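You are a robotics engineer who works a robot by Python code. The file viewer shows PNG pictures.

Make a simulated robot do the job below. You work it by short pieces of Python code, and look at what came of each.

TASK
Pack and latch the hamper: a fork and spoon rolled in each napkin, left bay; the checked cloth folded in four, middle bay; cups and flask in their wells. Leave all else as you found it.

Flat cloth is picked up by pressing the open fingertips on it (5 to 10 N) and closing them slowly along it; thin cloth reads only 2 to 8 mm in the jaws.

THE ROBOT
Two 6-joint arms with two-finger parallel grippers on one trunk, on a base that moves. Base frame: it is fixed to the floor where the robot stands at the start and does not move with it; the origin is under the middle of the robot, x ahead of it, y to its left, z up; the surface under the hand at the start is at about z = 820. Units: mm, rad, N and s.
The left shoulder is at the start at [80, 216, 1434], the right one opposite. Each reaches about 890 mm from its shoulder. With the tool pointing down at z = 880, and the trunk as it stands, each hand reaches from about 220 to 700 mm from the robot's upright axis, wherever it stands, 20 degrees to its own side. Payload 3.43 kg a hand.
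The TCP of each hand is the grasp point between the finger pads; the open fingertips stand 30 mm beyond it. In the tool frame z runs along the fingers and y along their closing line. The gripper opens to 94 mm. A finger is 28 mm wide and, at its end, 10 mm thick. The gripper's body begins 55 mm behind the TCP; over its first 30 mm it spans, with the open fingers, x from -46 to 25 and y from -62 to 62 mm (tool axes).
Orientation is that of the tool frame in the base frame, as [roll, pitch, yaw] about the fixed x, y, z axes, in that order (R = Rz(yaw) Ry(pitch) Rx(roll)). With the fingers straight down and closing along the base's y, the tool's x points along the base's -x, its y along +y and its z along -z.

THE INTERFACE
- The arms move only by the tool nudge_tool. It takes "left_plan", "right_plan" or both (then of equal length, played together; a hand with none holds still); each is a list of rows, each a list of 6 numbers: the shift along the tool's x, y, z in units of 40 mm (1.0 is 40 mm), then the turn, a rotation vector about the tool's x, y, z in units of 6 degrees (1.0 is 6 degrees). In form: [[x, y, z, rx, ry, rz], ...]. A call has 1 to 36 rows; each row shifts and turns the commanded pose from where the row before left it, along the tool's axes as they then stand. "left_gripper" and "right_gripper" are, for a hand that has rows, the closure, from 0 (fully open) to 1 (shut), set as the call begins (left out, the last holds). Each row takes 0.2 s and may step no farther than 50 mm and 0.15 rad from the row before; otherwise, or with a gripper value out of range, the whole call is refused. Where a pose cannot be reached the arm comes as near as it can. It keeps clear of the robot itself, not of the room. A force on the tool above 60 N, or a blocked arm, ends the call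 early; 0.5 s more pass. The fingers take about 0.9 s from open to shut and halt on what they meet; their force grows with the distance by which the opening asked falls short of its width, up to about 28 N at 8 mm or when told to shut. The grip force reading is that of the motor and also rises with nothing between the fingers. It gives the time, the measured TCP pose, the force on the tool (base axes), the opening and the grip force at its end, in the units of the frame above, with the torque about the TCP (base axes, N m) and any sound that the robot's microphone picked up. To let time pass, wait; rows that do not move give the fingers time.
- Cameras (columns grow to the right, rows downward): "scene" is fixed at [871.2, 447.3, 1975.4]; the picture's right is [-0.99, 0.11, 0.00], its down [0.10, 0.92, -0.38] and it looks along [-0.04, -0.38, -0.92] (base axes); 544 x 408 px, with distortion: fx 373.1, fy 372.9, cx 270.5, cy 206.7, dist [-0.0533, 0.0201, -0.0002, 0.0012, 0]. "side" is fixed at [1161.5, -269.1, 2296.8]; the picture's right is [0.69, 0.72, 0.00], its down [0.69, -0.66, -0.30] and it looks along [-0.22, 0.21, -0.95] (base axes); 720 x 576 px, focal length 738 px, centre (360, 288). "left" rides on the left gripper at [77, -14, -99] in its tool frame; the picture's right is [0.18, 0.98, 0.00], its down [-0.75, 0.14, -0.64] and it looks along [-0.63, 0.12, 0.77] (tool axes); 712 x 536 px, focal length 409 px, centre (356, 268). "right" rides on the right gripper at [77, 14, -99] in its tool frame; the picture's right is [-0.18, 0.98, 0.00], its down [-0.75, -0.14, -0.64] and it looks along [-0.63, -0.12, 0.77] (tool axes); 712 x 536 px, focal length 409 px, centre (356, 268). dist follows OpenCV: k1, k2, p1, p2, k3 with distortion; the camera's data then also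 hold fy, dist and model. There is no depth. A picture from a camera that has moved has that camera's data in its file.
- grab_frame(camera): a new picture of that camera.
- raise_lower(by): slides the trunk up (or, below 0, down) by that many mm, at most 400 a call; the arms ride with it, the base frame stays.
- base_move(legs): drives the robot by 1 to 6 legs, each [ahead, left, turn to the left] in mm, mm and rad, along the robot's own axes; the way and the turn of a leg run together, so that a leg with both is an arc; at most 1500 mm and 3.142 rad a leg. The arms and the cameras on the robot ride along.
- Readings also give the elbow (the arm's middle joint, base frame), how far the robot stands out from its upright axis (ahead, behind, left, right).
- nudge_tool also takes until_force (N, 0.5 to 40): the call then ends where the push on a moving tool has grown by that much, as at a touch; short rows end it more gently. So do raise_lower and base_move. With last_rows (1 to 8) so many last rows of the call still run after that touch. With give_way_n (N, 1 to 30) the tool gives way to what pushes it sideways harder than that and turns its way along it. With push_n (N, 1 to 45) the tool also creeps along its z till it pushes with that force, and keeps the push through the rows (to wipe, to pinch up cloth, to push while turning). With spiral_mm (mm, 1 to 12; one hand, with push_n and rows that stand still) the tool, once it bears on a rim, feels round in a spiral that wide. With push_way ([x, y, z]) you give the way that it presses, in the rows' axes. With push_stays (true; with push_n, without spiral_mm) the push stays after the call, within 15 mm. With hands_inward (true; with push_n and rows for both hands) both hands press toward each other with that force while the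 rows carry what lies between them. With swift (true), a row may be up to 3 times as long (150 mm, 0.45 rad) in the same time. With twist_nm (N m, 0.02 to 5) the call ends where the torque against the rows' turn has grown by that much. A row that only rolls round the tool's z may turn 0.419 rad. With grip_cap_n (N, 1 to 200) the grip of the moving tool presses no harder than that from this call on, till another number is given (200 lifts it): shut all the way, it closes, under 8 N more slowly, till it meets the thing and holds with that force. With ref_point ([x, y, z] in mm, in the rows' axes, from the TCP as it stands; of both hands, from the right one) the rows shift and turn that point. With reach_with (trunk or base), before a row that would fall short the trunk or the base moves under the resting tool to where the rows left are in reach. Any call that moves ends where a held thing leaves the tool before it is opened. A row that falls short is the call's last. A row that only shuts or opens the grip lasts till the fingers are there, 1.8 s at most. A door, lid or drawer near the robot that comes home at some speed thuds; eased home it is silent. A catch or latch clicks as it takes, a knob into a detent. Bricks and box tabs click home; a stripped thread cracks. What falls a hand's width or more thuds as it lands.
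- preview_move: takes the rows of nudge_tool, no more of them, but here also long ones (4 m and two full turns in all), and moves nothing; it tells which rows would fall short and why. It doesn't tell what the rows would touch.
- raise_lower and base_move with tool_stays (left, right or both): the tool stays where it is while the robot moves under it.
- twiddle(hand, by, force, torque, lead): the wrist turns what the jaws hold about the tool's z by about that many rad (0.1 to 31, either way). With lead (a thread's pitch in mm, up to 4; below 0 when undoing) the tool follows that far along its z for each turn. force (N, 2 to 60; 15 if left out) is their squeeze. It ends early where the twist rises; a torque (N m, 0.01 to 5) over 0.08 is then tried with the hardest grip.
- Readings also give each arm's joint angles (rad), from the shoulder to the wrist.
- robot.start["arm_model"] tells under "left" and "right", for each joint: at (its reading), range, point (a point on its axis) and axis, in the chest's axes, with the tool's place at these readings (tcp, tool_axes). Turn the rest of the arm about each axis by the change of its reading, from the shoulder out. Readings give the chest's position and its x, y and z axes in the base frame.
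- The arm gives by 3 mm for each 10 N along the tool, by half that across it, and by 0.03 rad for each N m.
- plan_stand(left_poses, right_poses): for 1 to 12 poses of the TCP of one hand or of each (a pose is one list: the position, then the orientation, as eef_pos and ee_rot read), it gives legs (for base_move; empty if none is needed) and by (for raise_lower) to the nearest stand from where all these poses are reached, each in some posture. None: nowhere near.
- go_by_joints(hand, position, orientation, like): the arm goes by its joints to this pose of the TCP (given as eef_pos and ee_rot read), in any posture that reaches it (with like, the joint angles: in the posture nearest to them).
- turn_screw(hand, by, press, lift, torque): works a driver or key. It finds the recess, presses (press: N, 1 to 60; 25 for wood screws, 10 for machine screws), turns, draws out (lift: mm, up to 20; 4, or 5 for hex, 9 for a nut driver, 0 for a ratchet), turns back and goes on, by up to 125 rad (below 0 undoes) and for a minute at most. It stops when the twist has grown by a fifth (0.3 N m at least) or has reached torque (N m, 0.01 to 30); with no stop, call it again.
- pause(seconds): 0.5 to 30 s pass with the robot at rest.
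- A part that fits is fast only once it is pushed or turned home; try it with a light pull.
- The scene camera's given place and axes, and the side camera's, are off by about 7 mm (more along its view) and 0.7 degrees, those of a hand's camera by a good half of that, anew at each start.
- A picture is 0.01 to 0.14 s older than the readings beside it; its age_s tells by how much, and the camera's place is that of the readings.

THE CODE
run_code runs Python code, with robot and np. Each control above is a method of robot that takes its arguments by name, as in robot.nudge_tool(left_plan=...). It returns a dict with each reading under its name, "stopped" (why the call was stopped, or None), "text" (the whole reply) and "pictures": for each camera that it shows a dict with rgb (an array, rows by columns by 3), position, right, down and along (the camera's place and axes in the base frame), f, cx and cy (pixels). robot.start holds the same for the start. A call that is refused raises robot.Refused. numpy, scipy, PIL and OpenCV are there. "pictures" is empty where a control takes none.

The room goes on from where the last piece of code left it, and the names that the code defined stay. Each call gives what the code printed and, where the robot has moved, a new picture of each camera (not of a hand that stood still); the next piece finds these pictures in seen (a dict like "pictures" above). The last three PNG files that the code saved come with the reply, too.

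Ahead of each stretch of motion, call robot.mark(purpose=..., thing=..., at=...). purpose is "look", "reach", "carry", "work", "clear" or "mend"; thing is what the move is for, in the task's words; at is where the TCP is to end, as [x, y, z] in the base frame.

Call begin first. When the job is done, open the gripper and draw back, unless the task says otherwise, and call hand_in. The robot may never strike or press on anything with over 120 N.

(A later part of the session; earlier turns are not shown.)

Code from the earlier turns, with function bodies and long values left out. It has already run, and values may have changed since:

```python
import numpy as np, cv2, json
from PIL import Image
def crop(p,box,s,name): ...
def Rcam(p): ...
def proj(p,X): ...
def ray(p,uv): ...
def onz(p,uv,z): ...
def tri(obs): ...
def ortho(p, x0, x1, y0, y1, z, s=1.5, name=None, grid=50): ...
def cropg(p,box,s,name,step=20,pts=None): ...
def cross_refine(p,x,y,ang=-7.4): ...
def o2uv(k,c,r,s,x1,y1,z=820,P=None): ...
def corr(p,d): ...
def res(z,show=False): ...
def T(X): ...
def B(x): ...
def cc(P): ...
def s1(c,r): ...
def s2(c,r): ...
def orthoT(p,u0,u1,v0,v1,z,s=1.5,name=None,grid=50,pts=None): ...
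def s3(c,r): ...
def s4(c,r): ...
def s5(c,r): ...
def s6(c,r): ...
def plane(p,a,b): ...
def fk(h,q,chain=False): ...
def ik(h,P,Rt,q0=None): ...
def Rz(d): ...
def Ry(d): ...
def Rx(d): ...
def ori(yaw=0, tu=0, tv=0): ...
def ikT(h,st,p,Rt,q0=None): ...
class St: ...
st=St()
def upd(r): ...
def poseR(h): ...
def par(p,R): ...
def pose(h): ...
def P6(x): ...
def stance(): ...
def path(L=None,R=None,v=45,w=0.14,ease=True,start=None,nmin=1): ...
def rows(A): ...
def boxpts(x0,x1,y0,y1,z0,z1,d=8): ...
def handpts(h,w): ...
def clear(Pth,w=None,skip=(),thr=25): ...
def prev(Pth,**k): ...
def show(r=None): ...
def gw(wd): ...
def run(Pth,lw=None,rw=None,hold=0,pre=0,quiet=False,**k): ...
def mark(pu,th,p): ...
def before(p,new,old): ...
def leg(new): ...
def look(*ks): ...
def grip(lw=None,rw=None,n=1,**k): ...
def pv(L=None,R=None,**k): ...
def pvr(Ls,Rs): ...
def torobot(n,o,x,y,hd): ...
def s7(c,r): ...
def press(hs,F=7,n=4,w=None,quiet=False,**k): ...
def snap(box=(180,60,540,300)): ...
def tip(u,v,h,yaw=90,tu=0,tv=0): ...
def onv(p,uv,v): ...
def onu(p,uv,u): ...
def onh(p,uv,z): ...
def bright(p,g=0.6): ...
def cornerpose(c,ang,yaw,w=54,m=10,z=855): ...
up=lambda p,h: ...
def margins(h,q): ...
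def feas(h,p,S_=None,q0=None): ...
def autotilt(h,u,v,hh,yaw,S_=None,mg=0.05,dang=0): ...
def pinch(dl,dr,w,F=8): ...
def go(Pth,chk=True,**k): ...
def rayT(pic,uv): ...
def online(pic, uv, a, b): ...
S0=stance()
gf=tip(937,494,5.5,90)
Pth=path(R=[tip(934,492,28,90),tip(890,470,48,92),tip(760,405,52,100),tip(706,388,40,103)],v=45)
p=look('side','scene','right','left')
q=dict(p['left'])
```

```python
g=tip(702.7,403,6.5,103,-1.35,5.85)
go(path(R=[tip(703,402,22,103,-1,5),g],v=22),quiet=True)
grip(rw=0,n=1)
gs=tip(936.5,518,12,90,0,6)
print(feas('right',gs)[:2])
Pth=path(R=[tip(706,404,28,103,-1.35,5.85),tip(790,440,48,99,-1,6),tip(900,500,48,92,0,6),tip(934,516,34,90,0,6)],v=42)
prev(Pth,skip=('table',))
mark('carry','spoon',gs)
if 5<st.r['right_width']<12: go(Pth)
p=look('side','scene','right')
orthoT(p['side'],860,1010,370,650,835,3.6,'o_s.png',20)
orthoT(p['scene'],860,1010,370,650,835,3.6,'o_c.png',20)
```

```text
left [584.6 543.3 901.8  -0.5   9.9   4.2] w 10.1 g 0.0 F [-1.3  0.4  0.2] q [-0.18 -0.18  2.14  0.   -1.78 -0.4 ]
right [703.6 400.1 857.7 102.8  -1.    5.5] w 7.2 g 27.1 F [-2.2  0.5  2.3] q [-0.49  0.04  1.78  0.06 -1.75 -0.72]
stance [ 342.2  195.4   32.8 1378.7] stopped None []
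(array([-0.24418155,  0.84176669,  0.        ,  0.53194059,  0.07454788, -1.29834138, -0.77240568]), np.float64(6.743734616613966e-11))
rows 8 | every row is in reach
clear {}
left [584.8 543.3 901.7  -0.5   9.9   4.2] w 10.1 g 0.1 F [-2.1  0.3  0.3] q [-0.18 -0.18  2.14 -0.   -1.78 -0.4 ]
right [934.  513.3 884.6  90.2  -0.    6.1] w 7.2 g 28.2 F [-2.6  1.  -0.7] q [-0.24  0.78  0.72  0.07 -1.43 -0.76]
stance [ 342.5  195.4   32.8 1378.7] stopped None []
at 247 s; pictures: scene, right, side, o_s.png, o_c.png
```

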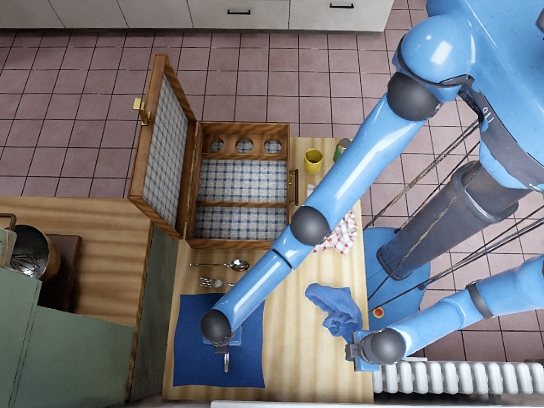

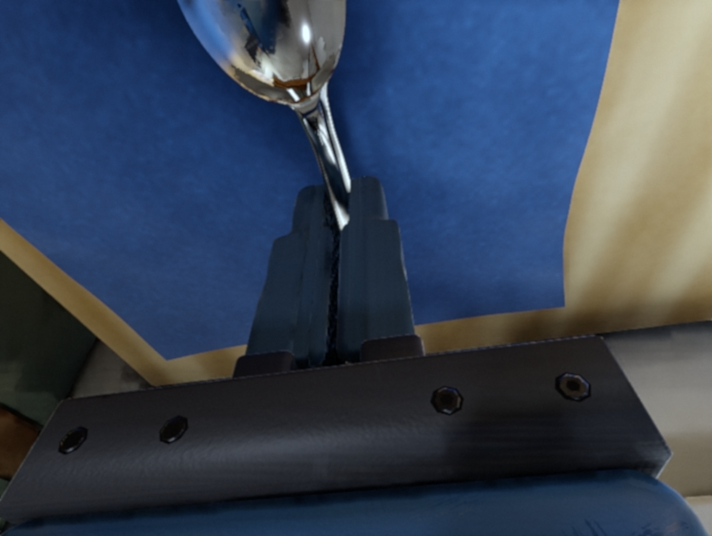

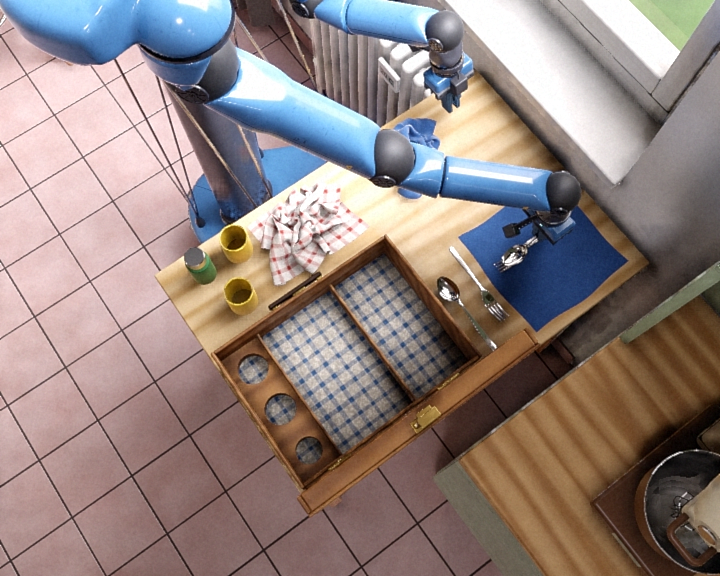

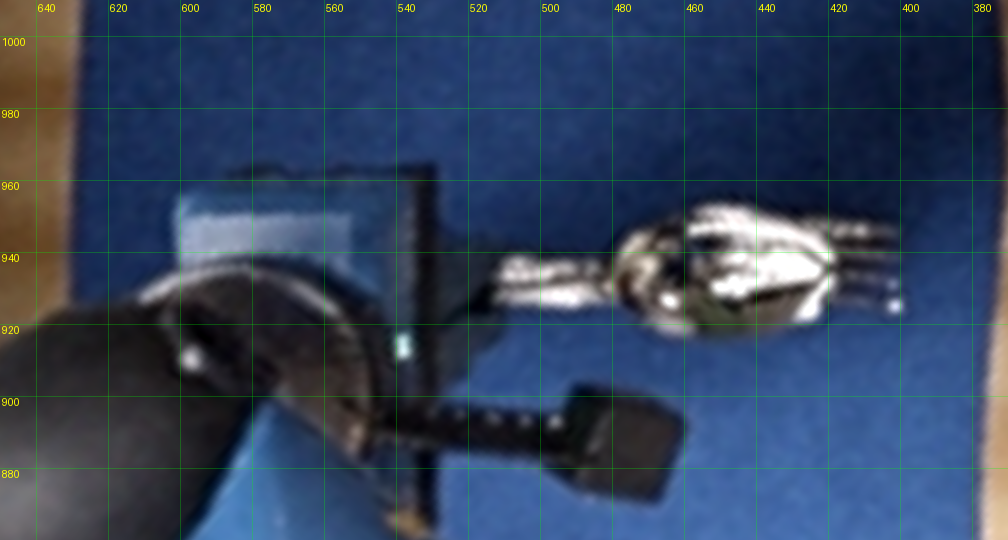

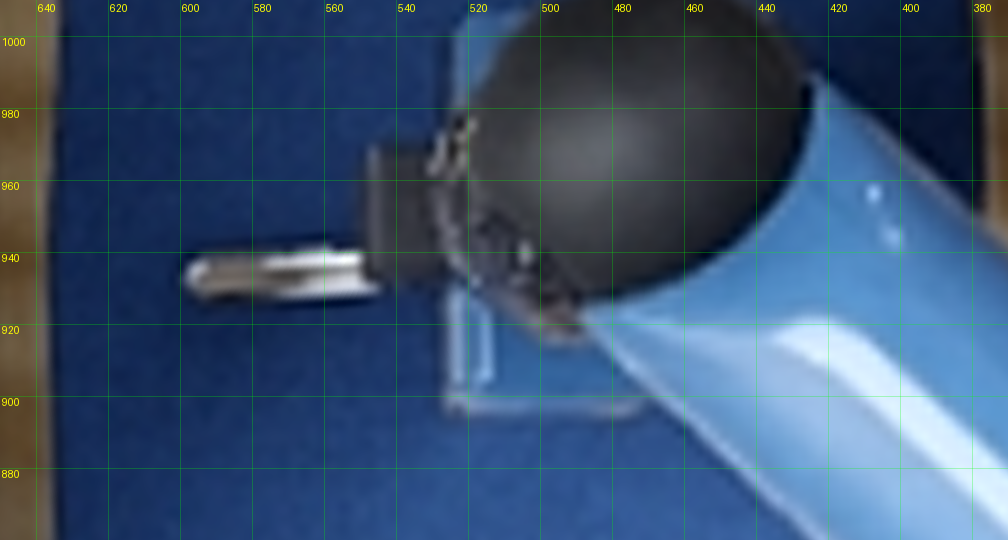

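```python
go(path(R=[tip(934.5,517,18,89.7,0,6)],v=20),quiet=True)
run(path(R=[tip(934.5,517,11.5,89.7,0,6)],v=5),until_force=5)
grip(rw=20,n=1)
mark('clear','spoon',tip(880,470,55,80))
go(path(R=[tip(932,514,38,90,0,6),tip(880,470,58,78,0,4),tip(820,410,62,50,0,3)],v=42))
p=look('side','scene','right','left')
orthoT(p['side'],500,1000,270,650,828,2.2,'o_s.png',20)
orthoT(p['scene'],500,1000,270,650,828,2.2,'o_c.png',20)
```

```text
left [584.7 543.4 901.7  -0.5   9.9   4.2] w 10.1 g 0.1 F [-1.9  0.5  0.4] q [-0.18 -0.18  2.14  0.   -1.78 -0.4 ]
right [934.7 514.  862.8  89.7   0.1   6. ] w 7.2 g 27.8 F [-1.8  0.7  0.2] q [-0.24  0.82  0.58  0.07 -1.32 -0.76]
stance [ 342.3  195.5   32.9 1378.8] stopped None []
left [584.7 543.3 901.7  -0.5   9.9   4.2] w 10.1 g 0.1 F [-1.8  0.4  0.3] q [-0.18 -0.18  2.14  0.   -1.78 -0.4 ]
right [934.7 514.2 862.   89.7  -0.3   6. ] w 20.2 g 0.0 F [-1.7 -0.1  0.3] q [-0.24  0.83  0.56  0.08 -1.31 -0.77]
stance [ 342.4  195.4   32.8 1378.7] stopped None []
left [584.7 543.2 901.8  -0.5   9.9   4.2] w 10.1 g 0.1 F [-1.5  0.7  0.3] q [-0.17 -0.18  2.14  0.   -1.78 -0.4 ]
right [820.2 408.1 913.1  49.9  -0.1   2.9] w 20.2 g 0.0 F [-0.5  1.8 -1.3] q [-0.29  0.29  1.64  0.04 -1.89 -0.  ]
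stance [ 342.2  195.2   32.8 1378.7] stopped None []
at 252 s; pictures: scene, right, side, o_s.png, o_c.png
```

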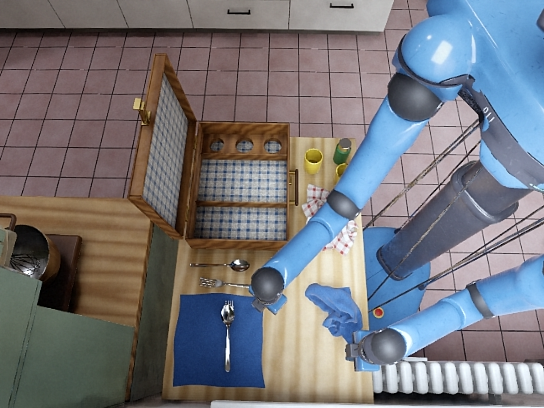

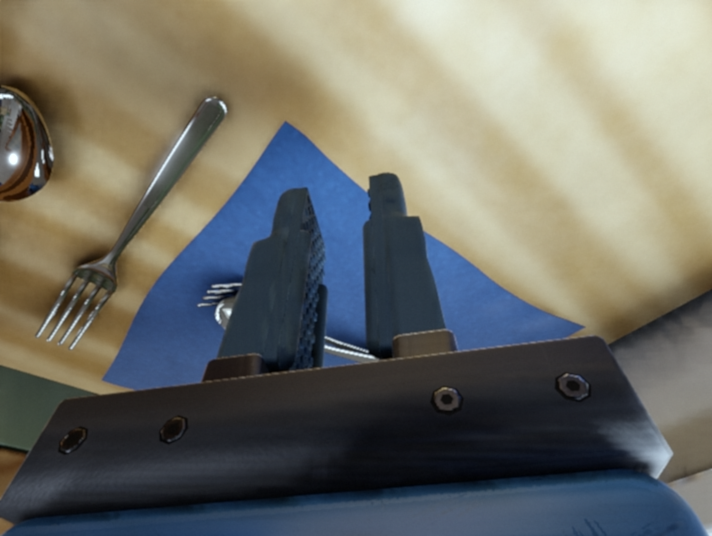

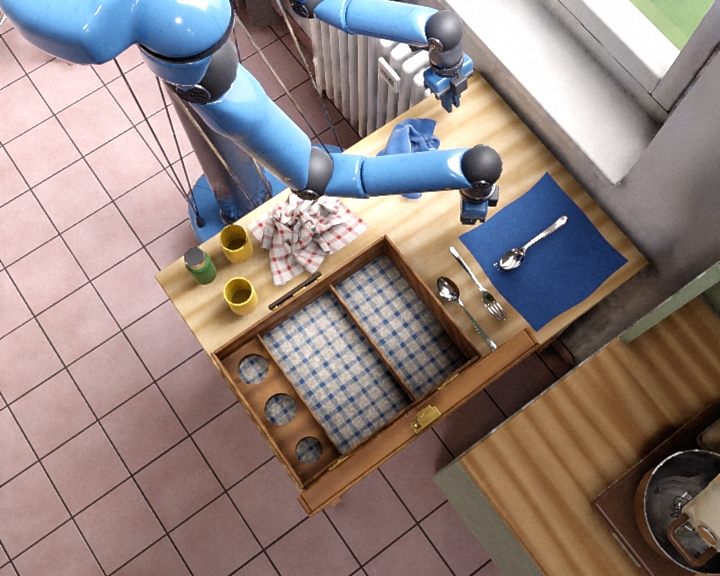

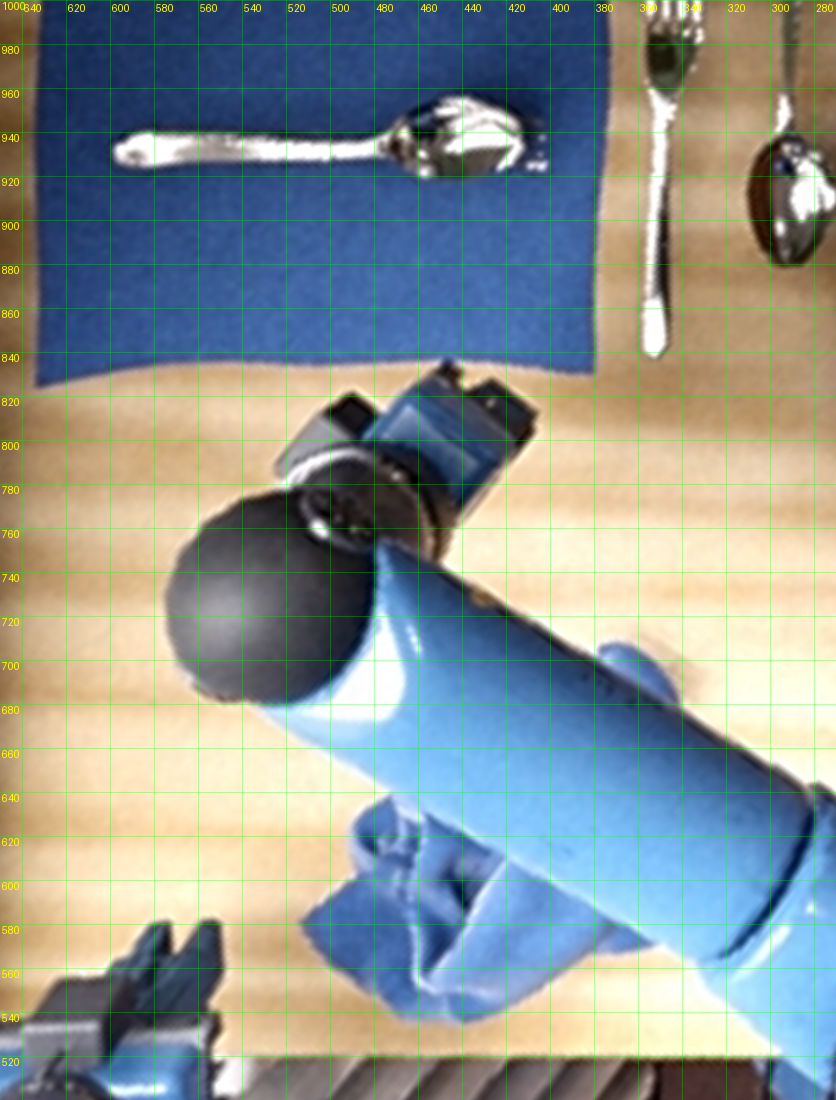

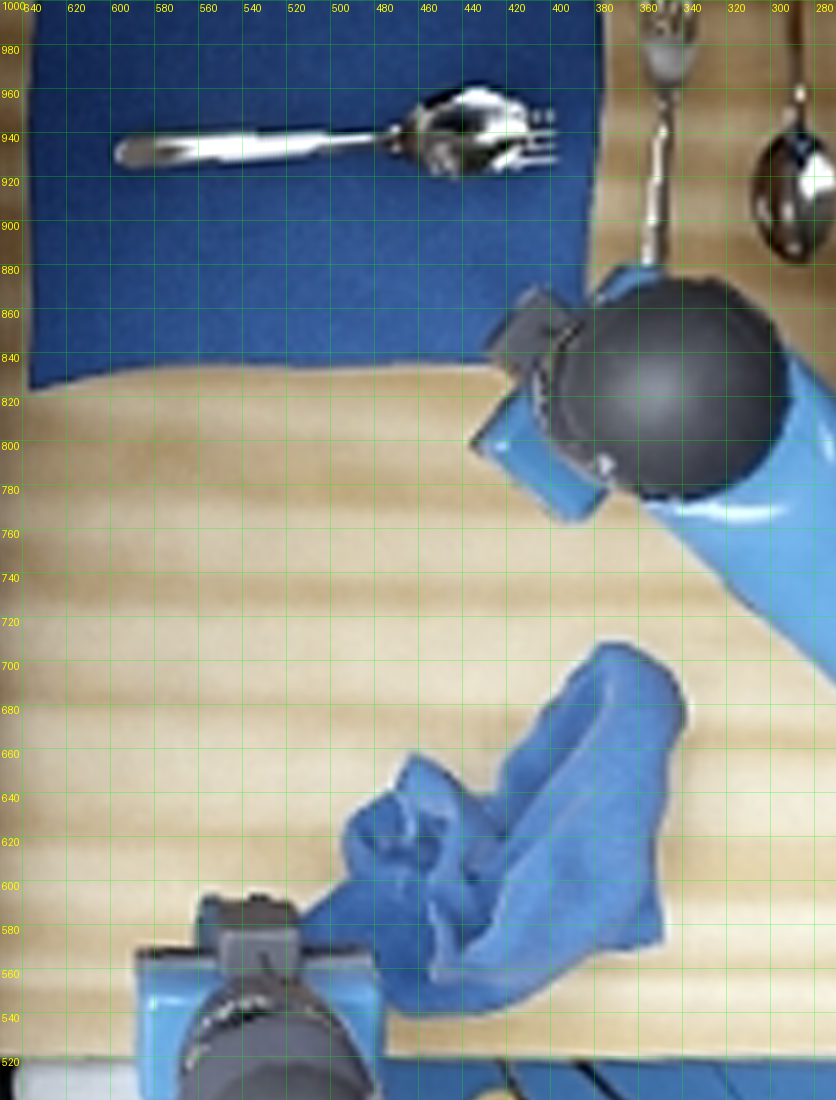

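```python
gr=tip(592,352,42,20,2,6); gl=tip(580,505,34,0,3,1)
Pth=path(L=[tip(586,530,48,0,8,3),gl],R=[tip(690,365,60,34,3,6),gr],v=45)
prev(Pth,w={'left':54,'right':50})
mark('reach','corners of the napkin',gr)
go(Pth,lw=54,rw=50)
p=look('side','scene','right','left')
q=dict(p['right']); q['rgb']=bright(p['right'],0.7); orthoT(q,520,720,310,560,823,4,'o_r.png',20)
q=dict(p['left']); q['rgb']=bright(p['left'],0.7); orthoT(q,520,720,310,560,823,4,'o_l.png',20)
```

```text
rows 7 | every row is in reach
clear {'hands': (32, 7)}
left [578.8 504.  885.    0.1   2.7   1. ] w 53.6 g 0.0 F [-1.2  1.2  1.2] q [-0.29 -0.17  2.09 -0.   -1.87 -0.28]
right [590.6 348.7 892.4  20.1   2.3   6.2] w 50.0 g 0.1 F [0.6 0.1 0.3] q [-0.79 -0.2   2.14 -0.02 -1.83  1.01]
stance [ 342.4  195.4   32.8 1378.7] stopped None []
at 253 s; pictures: scene, right, left, side, o_r.png, o_l.png
```

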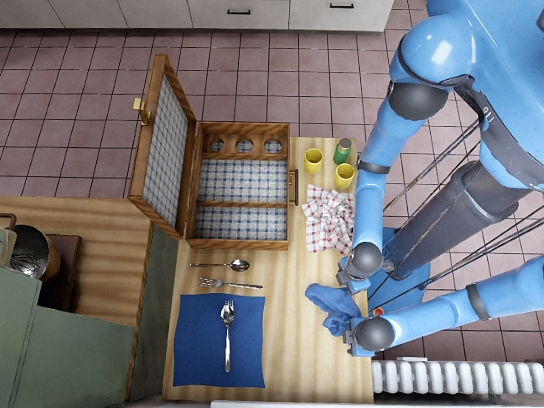

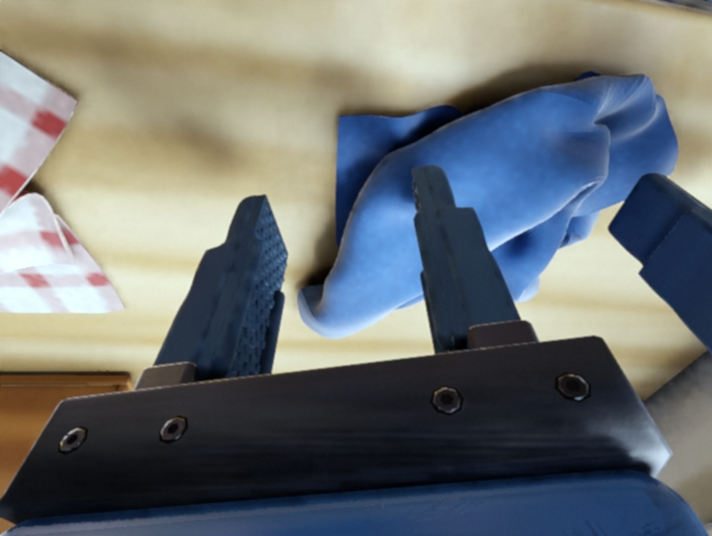

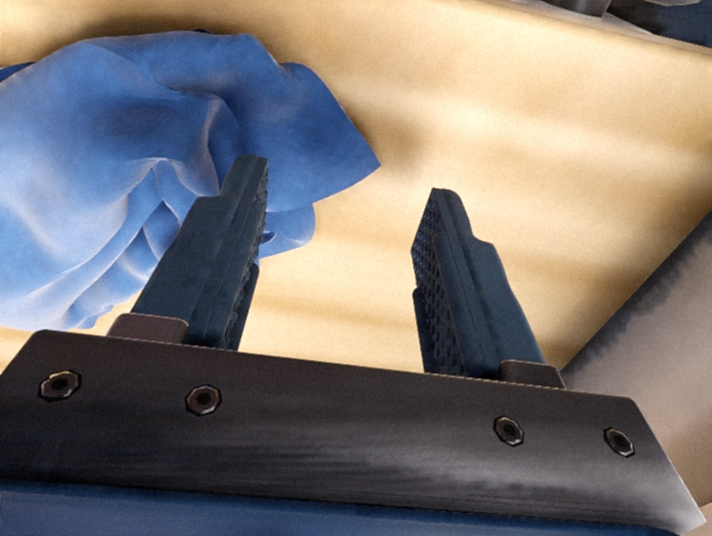

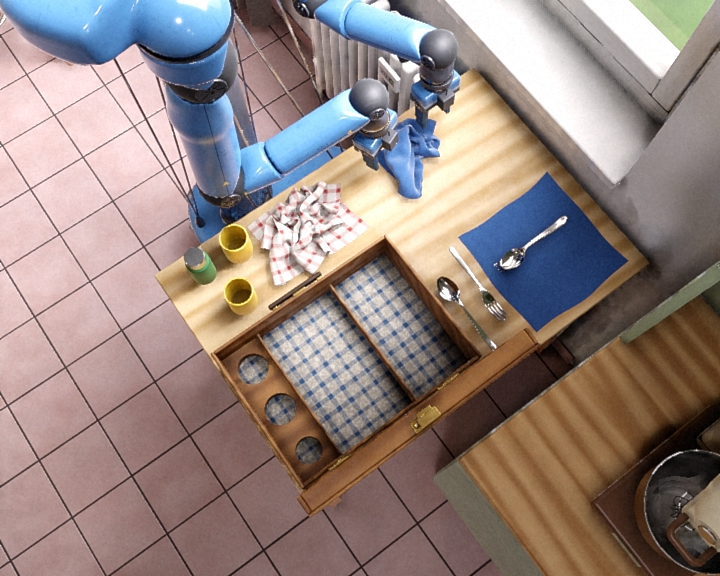

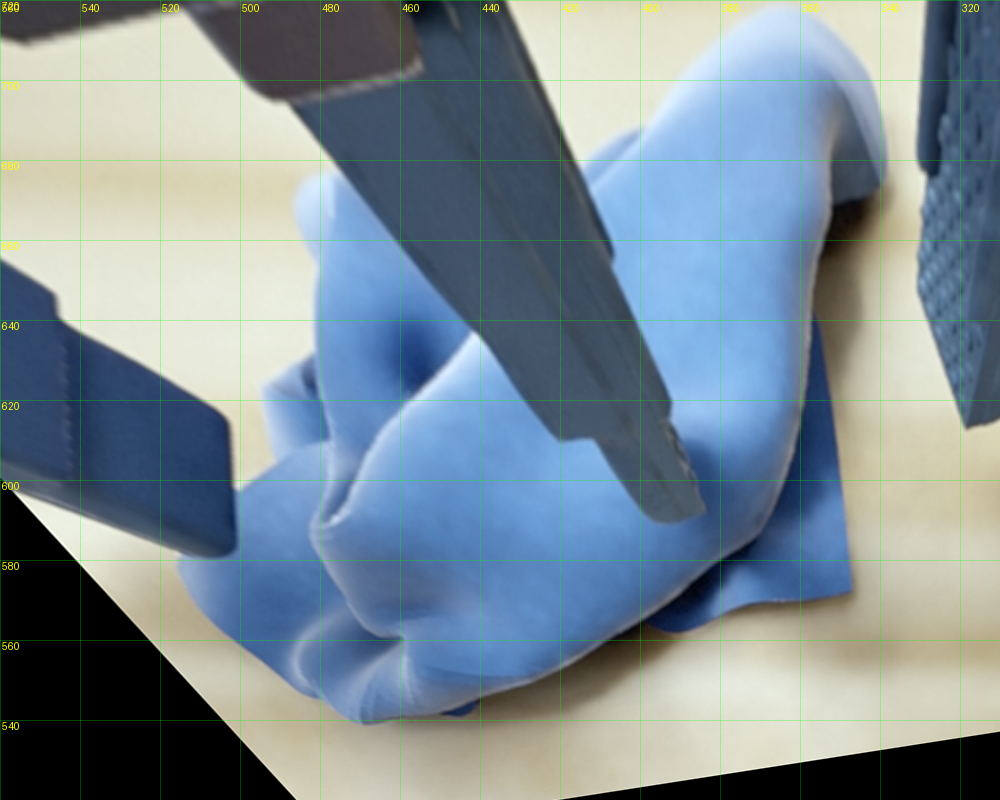

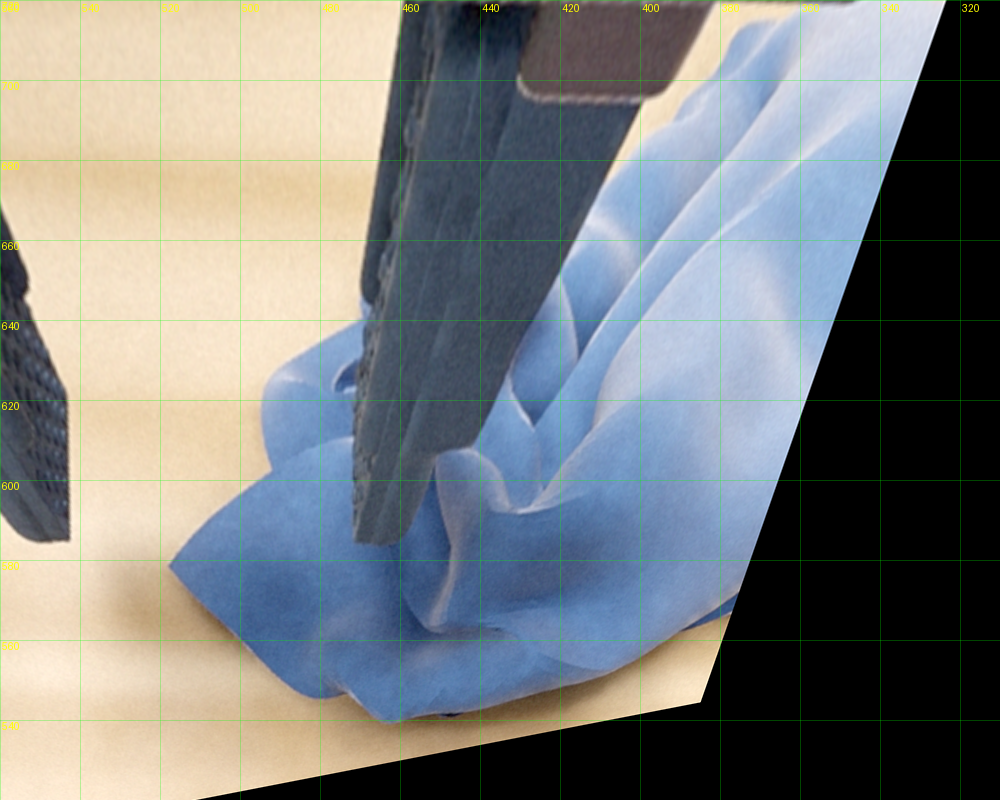

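```python
Pth=path(L=[tip(579,503,14,0),tip(579,499,5,0),tip(579,486,3.5,0)],R=[tip(580,345,40,0,2,5),tip(570,338,36,-22,1,4),tip(565,336,32,-37,0,3)],v=18)
prev(Pth,w={'left':46,'right':46},skip=('table',))
go(Pth,lw=46,rw=46,quiet=True)
press(['left'],7,4)
pinch([0,-8,0],None,46,8)
Image.fromarray(snap()).save('t.png')
```

```text
rows 9 | every row is in reach
clear {'hands': (28, 9), ('left', 'finger', 'radiator'): (22, 6)}
left [578.6 486.2 852.    0.1   0.3  -0.5] w 45.4 g 0.1 F [-0.9  1.1  6.4] q [-0.34 -0.17  1.98  0.01 -1.82 -0.23]
right [565.3 334.7 883.3 -37.   -0.    2.8] w 46.1 g 0.1 F [-0.6  0.4  0.1] q [-0.85 -0.22  2.13  0.01 -1.86  2.07]
stance [ 341.8  195.2   32.9 1378.8] stopped None []
left [579.4 479.3 852.2  -0.1   0.4   0.1] w 2.2 g 6.2 F [-2.9  2.8  8.4] q [-0.37 -0.17  1.99  0.   -1.81 -0.2 ]
right [565.1 334.5 883.2 -37.   -0.    2.8] w 46.1 g 0.0 F [-0.7  0.5  0.1] q [-0.85 -0.22  2.13  0.01 -1.86  2.07]
stance [ 341.8  195.2   32.9 1378.8] stopped None []
t 264.0
at 264 s; pictures: scene, right, left, side, t.png
```

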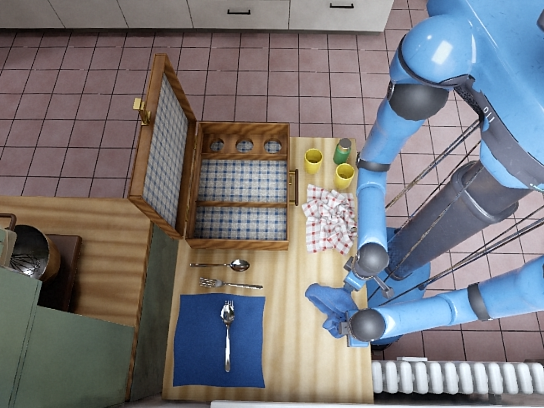

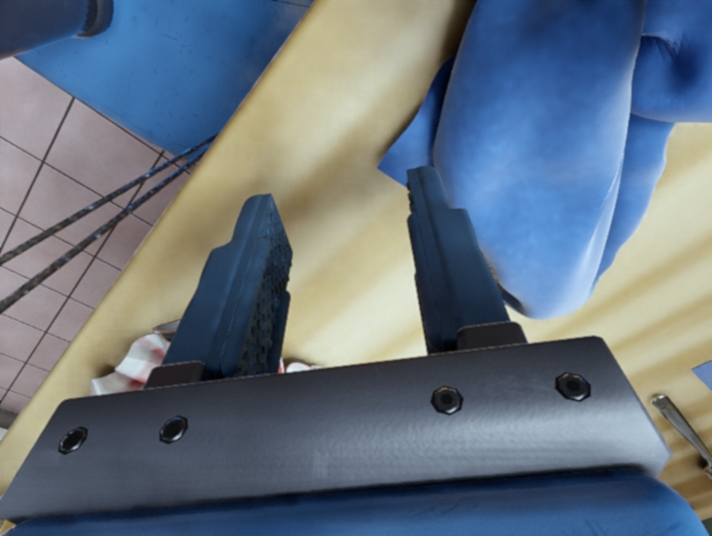

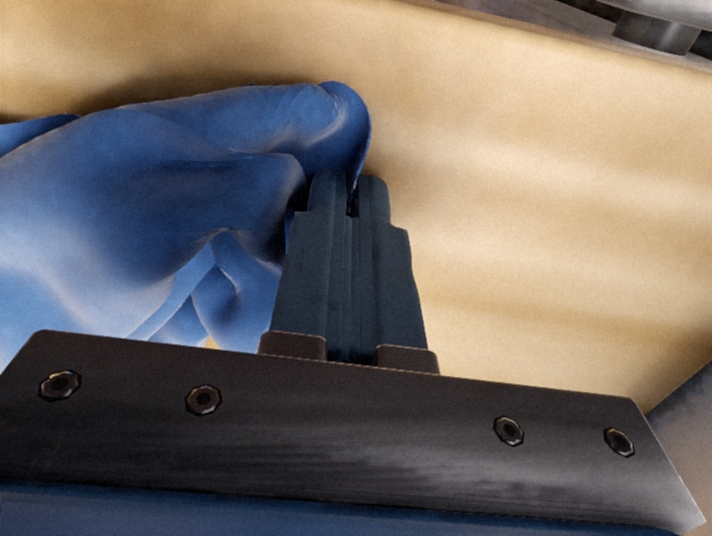

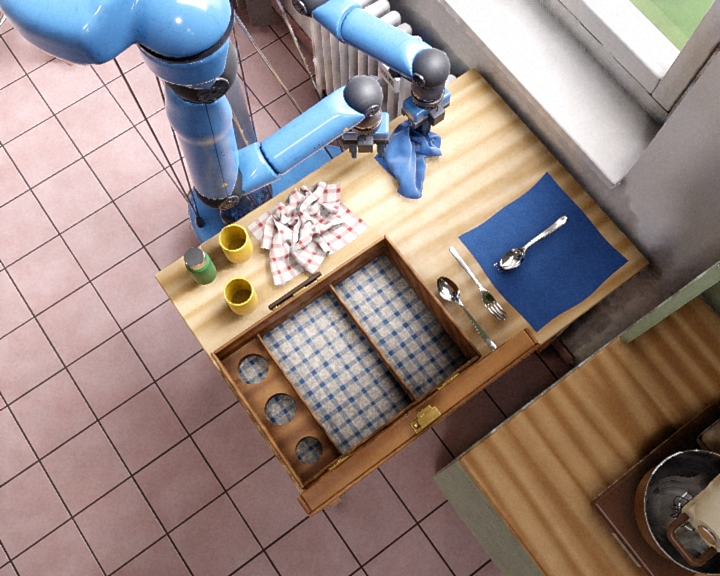

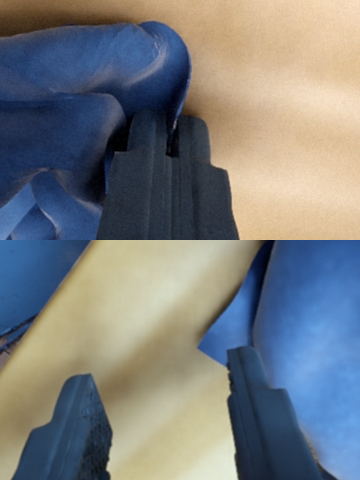

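```python
Pth=path(L=[tip(582,490,14,2),tip(590,512,28,8),tip(596,528,34,12)],R=[tip(566,340,10,-37),tip(572,348,4.5,-37),tip(590,372,4,-37)],v=16)
prev(Pth,w={'left':2,'right':46},skip=('table',))
go(Pth,lw=0,grip_cap_n=200,pre=1)
p=look('side','right')
q=dict(p['right']); q['rgb']=bright(p['right'],0.7); orthoT(q,520,680,310,480,823,4,'o_r.png',20)
```

```text
rows 7 | every row is in reach
clear {'hands': (21, 0)}
left [595.1 527.4 881.9  11.9  -0.1   0.1] w 2.2 g 28.0 F [-0.8 -1.2 -0.4] q [-0.23 -0.08  1.99 -0.   -1.92 -0.13]
right [589.9 371.7 855.3 -37.    0.1   0.1] w 46.1 g 0.0 F [-1.8 -1.  -0.5] q [-0.8  -0.09  1.92  0.   -1.83  2.02]
stance [ 342.2  195.2   32.8 1378.7] stopped None []
at 266 s; pictures: scene, right, left, side, o_r.png
```

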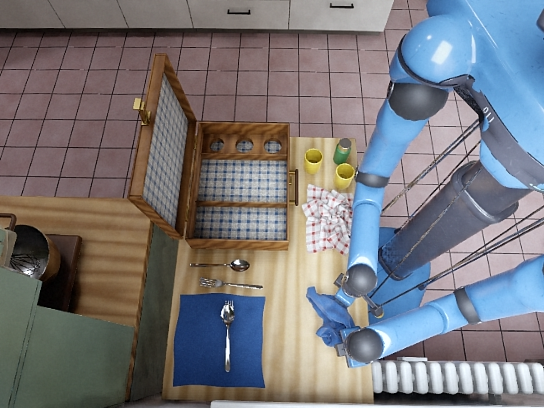

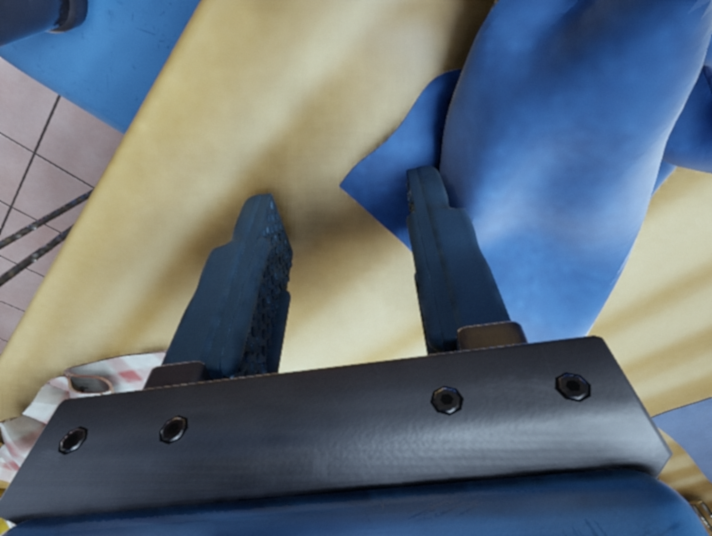

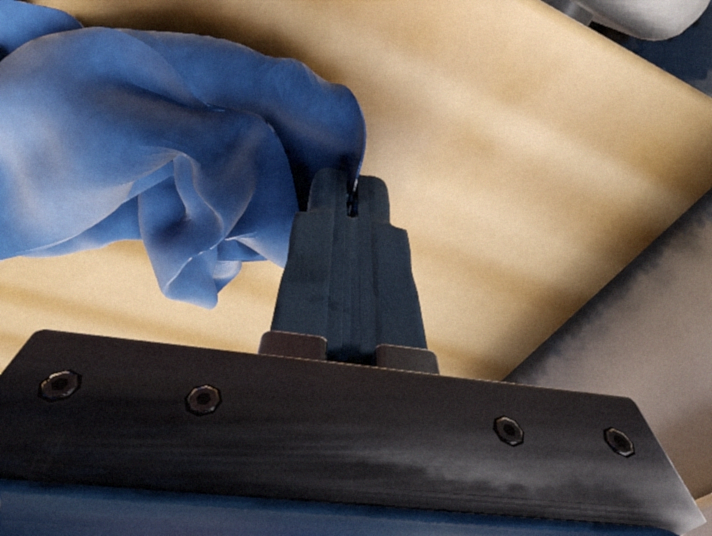

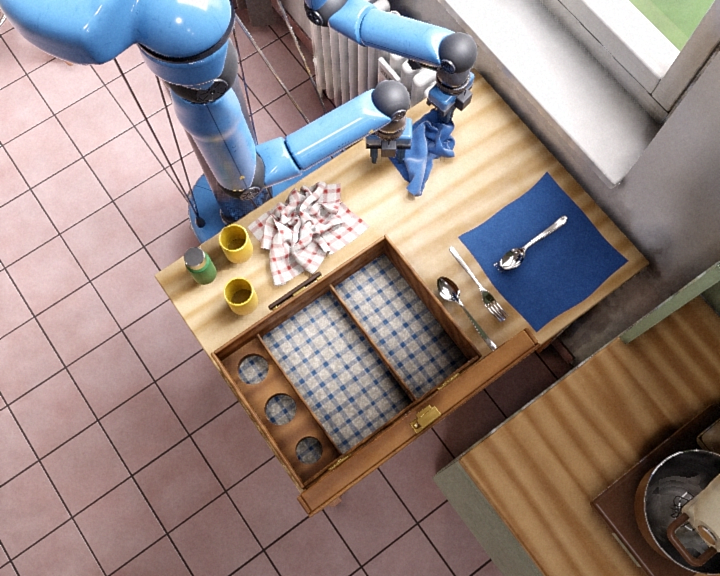

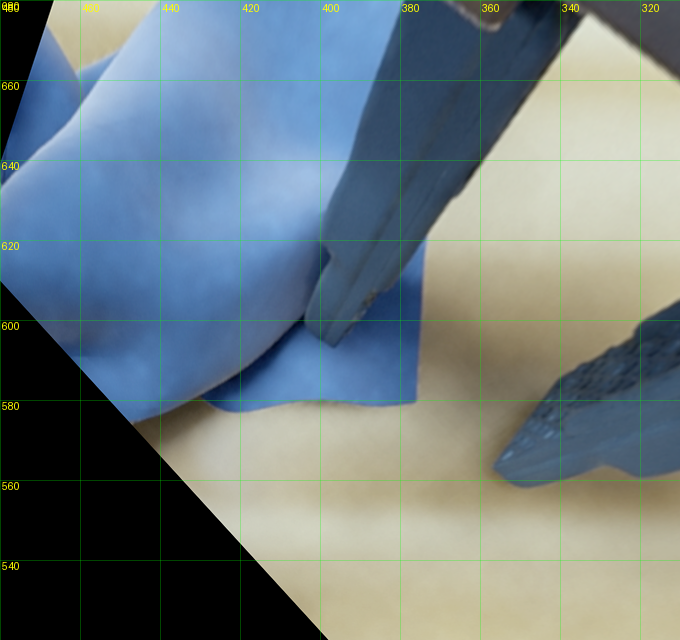

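```python
press(['right'],7,4,quiet=True)
pinch(None,[-11,-14,0],46,8)
p=look('side','right')
cropg(bright(p['right'],0.7),(220,60,520,300),3,'r.png')
```

```text
left [595.  527.5 881.8  11.9  -0.1   0.1] w 2.2 g 28.0 F [-0.9 -1.3  0. ] q [-0.23 -0.08  1.99 -0.   -1.92 -0.13]
right [580.1 359.4 851.1 -37.    0.2   0.3] w 1.8 g 5.8 F [1.3 2.3 9.1] q [-0.82 -0.13  1.95 -0.   -1.81  2.04]
stance [ 342.   195.4   32.8 1378.8] stopped None []
t 273.6
at 274 s; pictures: scene, right, side, r.png
```

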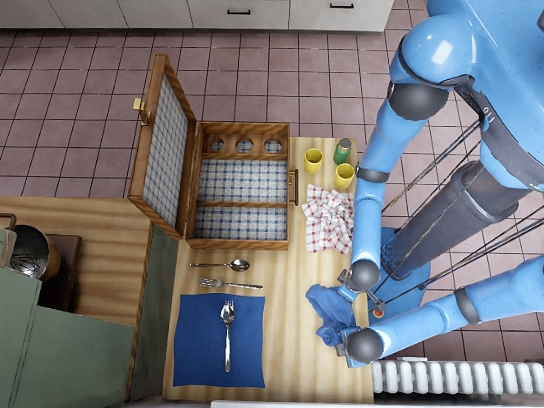

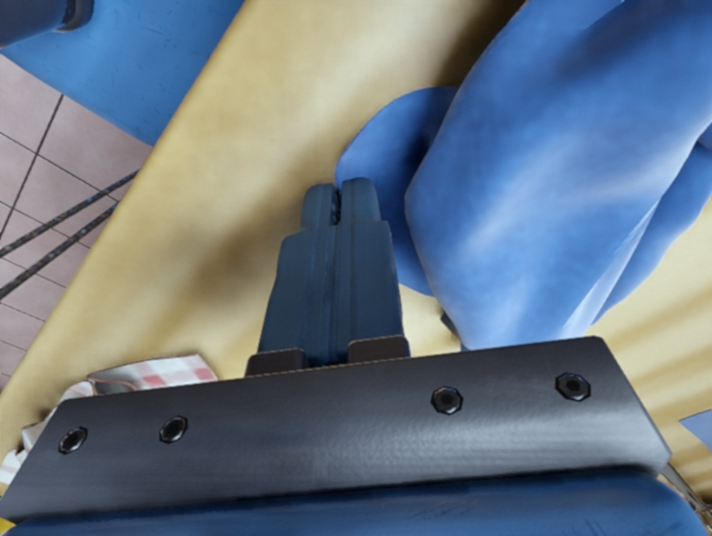

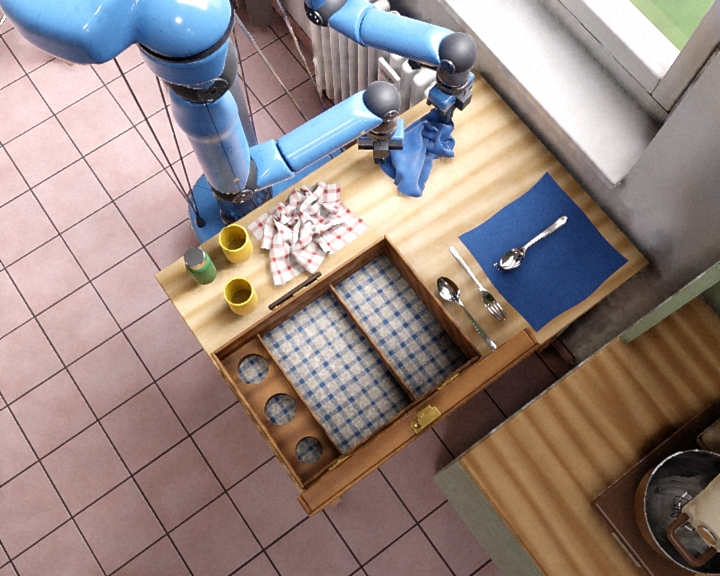

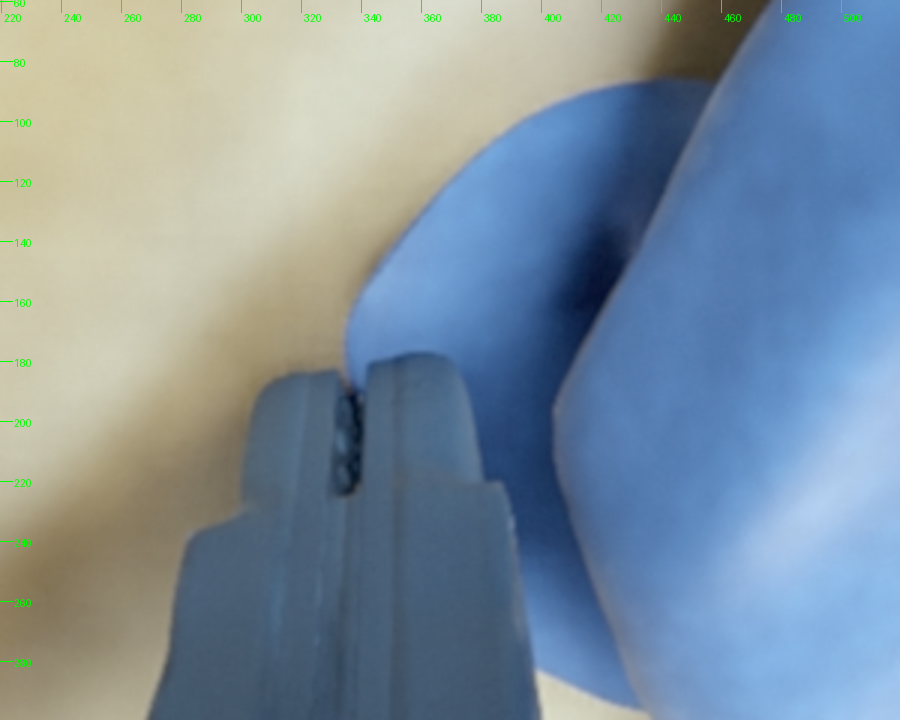

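```python
l,r_=pose('left'),pose('right')
run(path(R=[up(r_,6)],nmin=2,ease=False),rw=0,grip_cap_n=200,pre=1,quiet=True)
mark('mend','napkin',tip(740,378,258,-45))
upd(robot.raise_lower(by=55)); show()
def at(h,u,v,hh,yaw,mg=0.08):
    p_,q=autotilt(h,u,v,hh,yaw,mg=mg); return p_
WL=[at('left',640,545,150,25),at('left',720,560,235,35),at('left',745,562,262,38)]
WR=[at('right',635,368,140,-40),at('right',720,376,235,-40),at('right',745,378,262,-40)]
print(np.round(WL),np.round(WR))
Pth=path(L=WL,R=WR,v=35)
prev(Pth)
```

```text
left [594.8 527.9 936.3  11.9  -0.2  -0.1] w 2.2 g 28.3 F [-0.6 -0.2  1. ] q [-0.23 -0.08  1.99 -0.   -1.92 -0.13]
right [579.3 357.8 907.9 -37.   -0.2  -0.1] w 1.8 g 27.8 F [-1.8 -0.2 -0.6] q [-0.82 -0.13  1.96  0.   -1.83  2.04]
stance [ 342.3  195.4   32.8 1433.7] stopped None []
[[ 634.  543. 1000.   25.   11.    4.]
 [ 708.  556. 1083.   35.   23.    7.]
 [ 733.  558. 1110.   38.   25.    8.]] [[ 633.  363.  991.  -40.    3.    9.]
 [ 714.  365. 1083.  -40.   13.   22.]
 [ 737.  365. 1109.  -40.   17.   25.]]
rows 9 | every row is in reach
clear {'hands': (35, 2)}
at 276 s; pictures: scene, right, left, side
```

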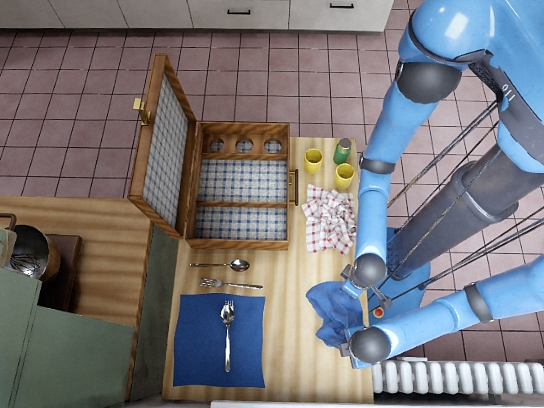

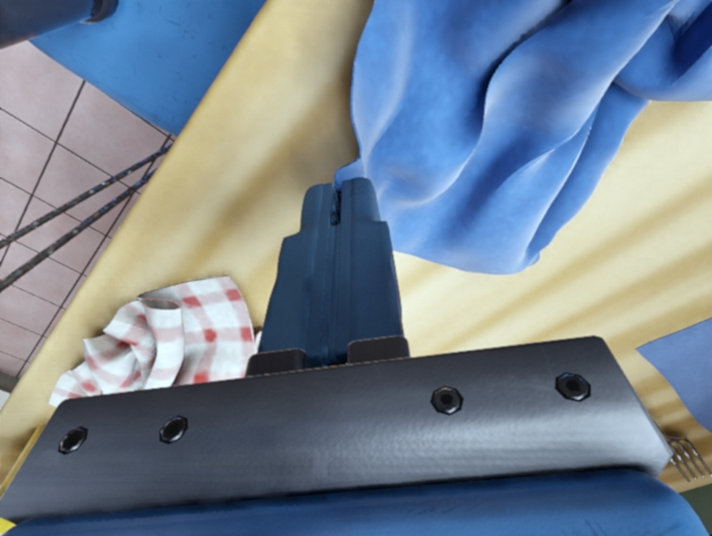

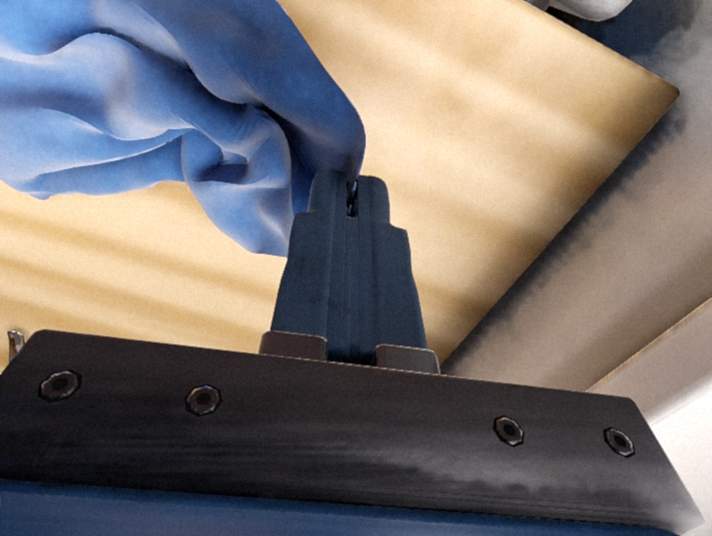

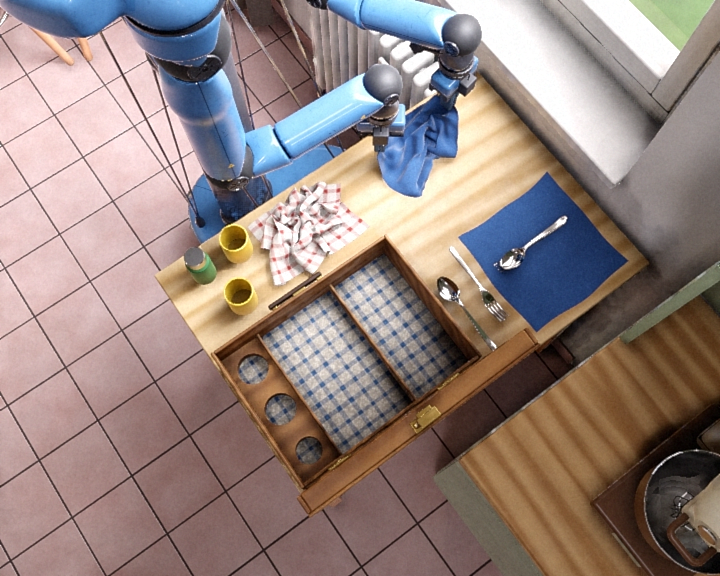

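```python
WL=[at('left',640,548,150,25),at('left',720,564,235,35),at('left',745,568,266,38)]
WR=[at('right',635,362,140,-40),at('right',720,367,235,-40),at('right',745,368,266,-40)]
Pth=path(L=WL,R=WR,v=32)
print(clear(Pth))
go(Pth)
p=look('side','scene','left','right')
cropg(bright(p['side'],0.8),(350,50,570,270),4,'s.png',20)
```

```text
{'hands': (35, 0)}
left [ 732.3  564.2 1114.1   38.3   26.7    8.8] w 2.2 g 27.8 F [-0.9 -0.9 -1.1] q [-0.26  0.24  2.15 -0.01 -1.9   0.39]
right [ 736.5  353.8 1112.4  -39.9   18.4   26.3] w 1.4 g 27.8 F [-2.3  0.2 -1.1] q [-0.36 -0.04  2.48  0.04 -1.88  1.58]
stance [ 342.5  195.6   32.8 1433.6] stopped None []
at 281 s; pictures: scene, right, left, side, s.png
```

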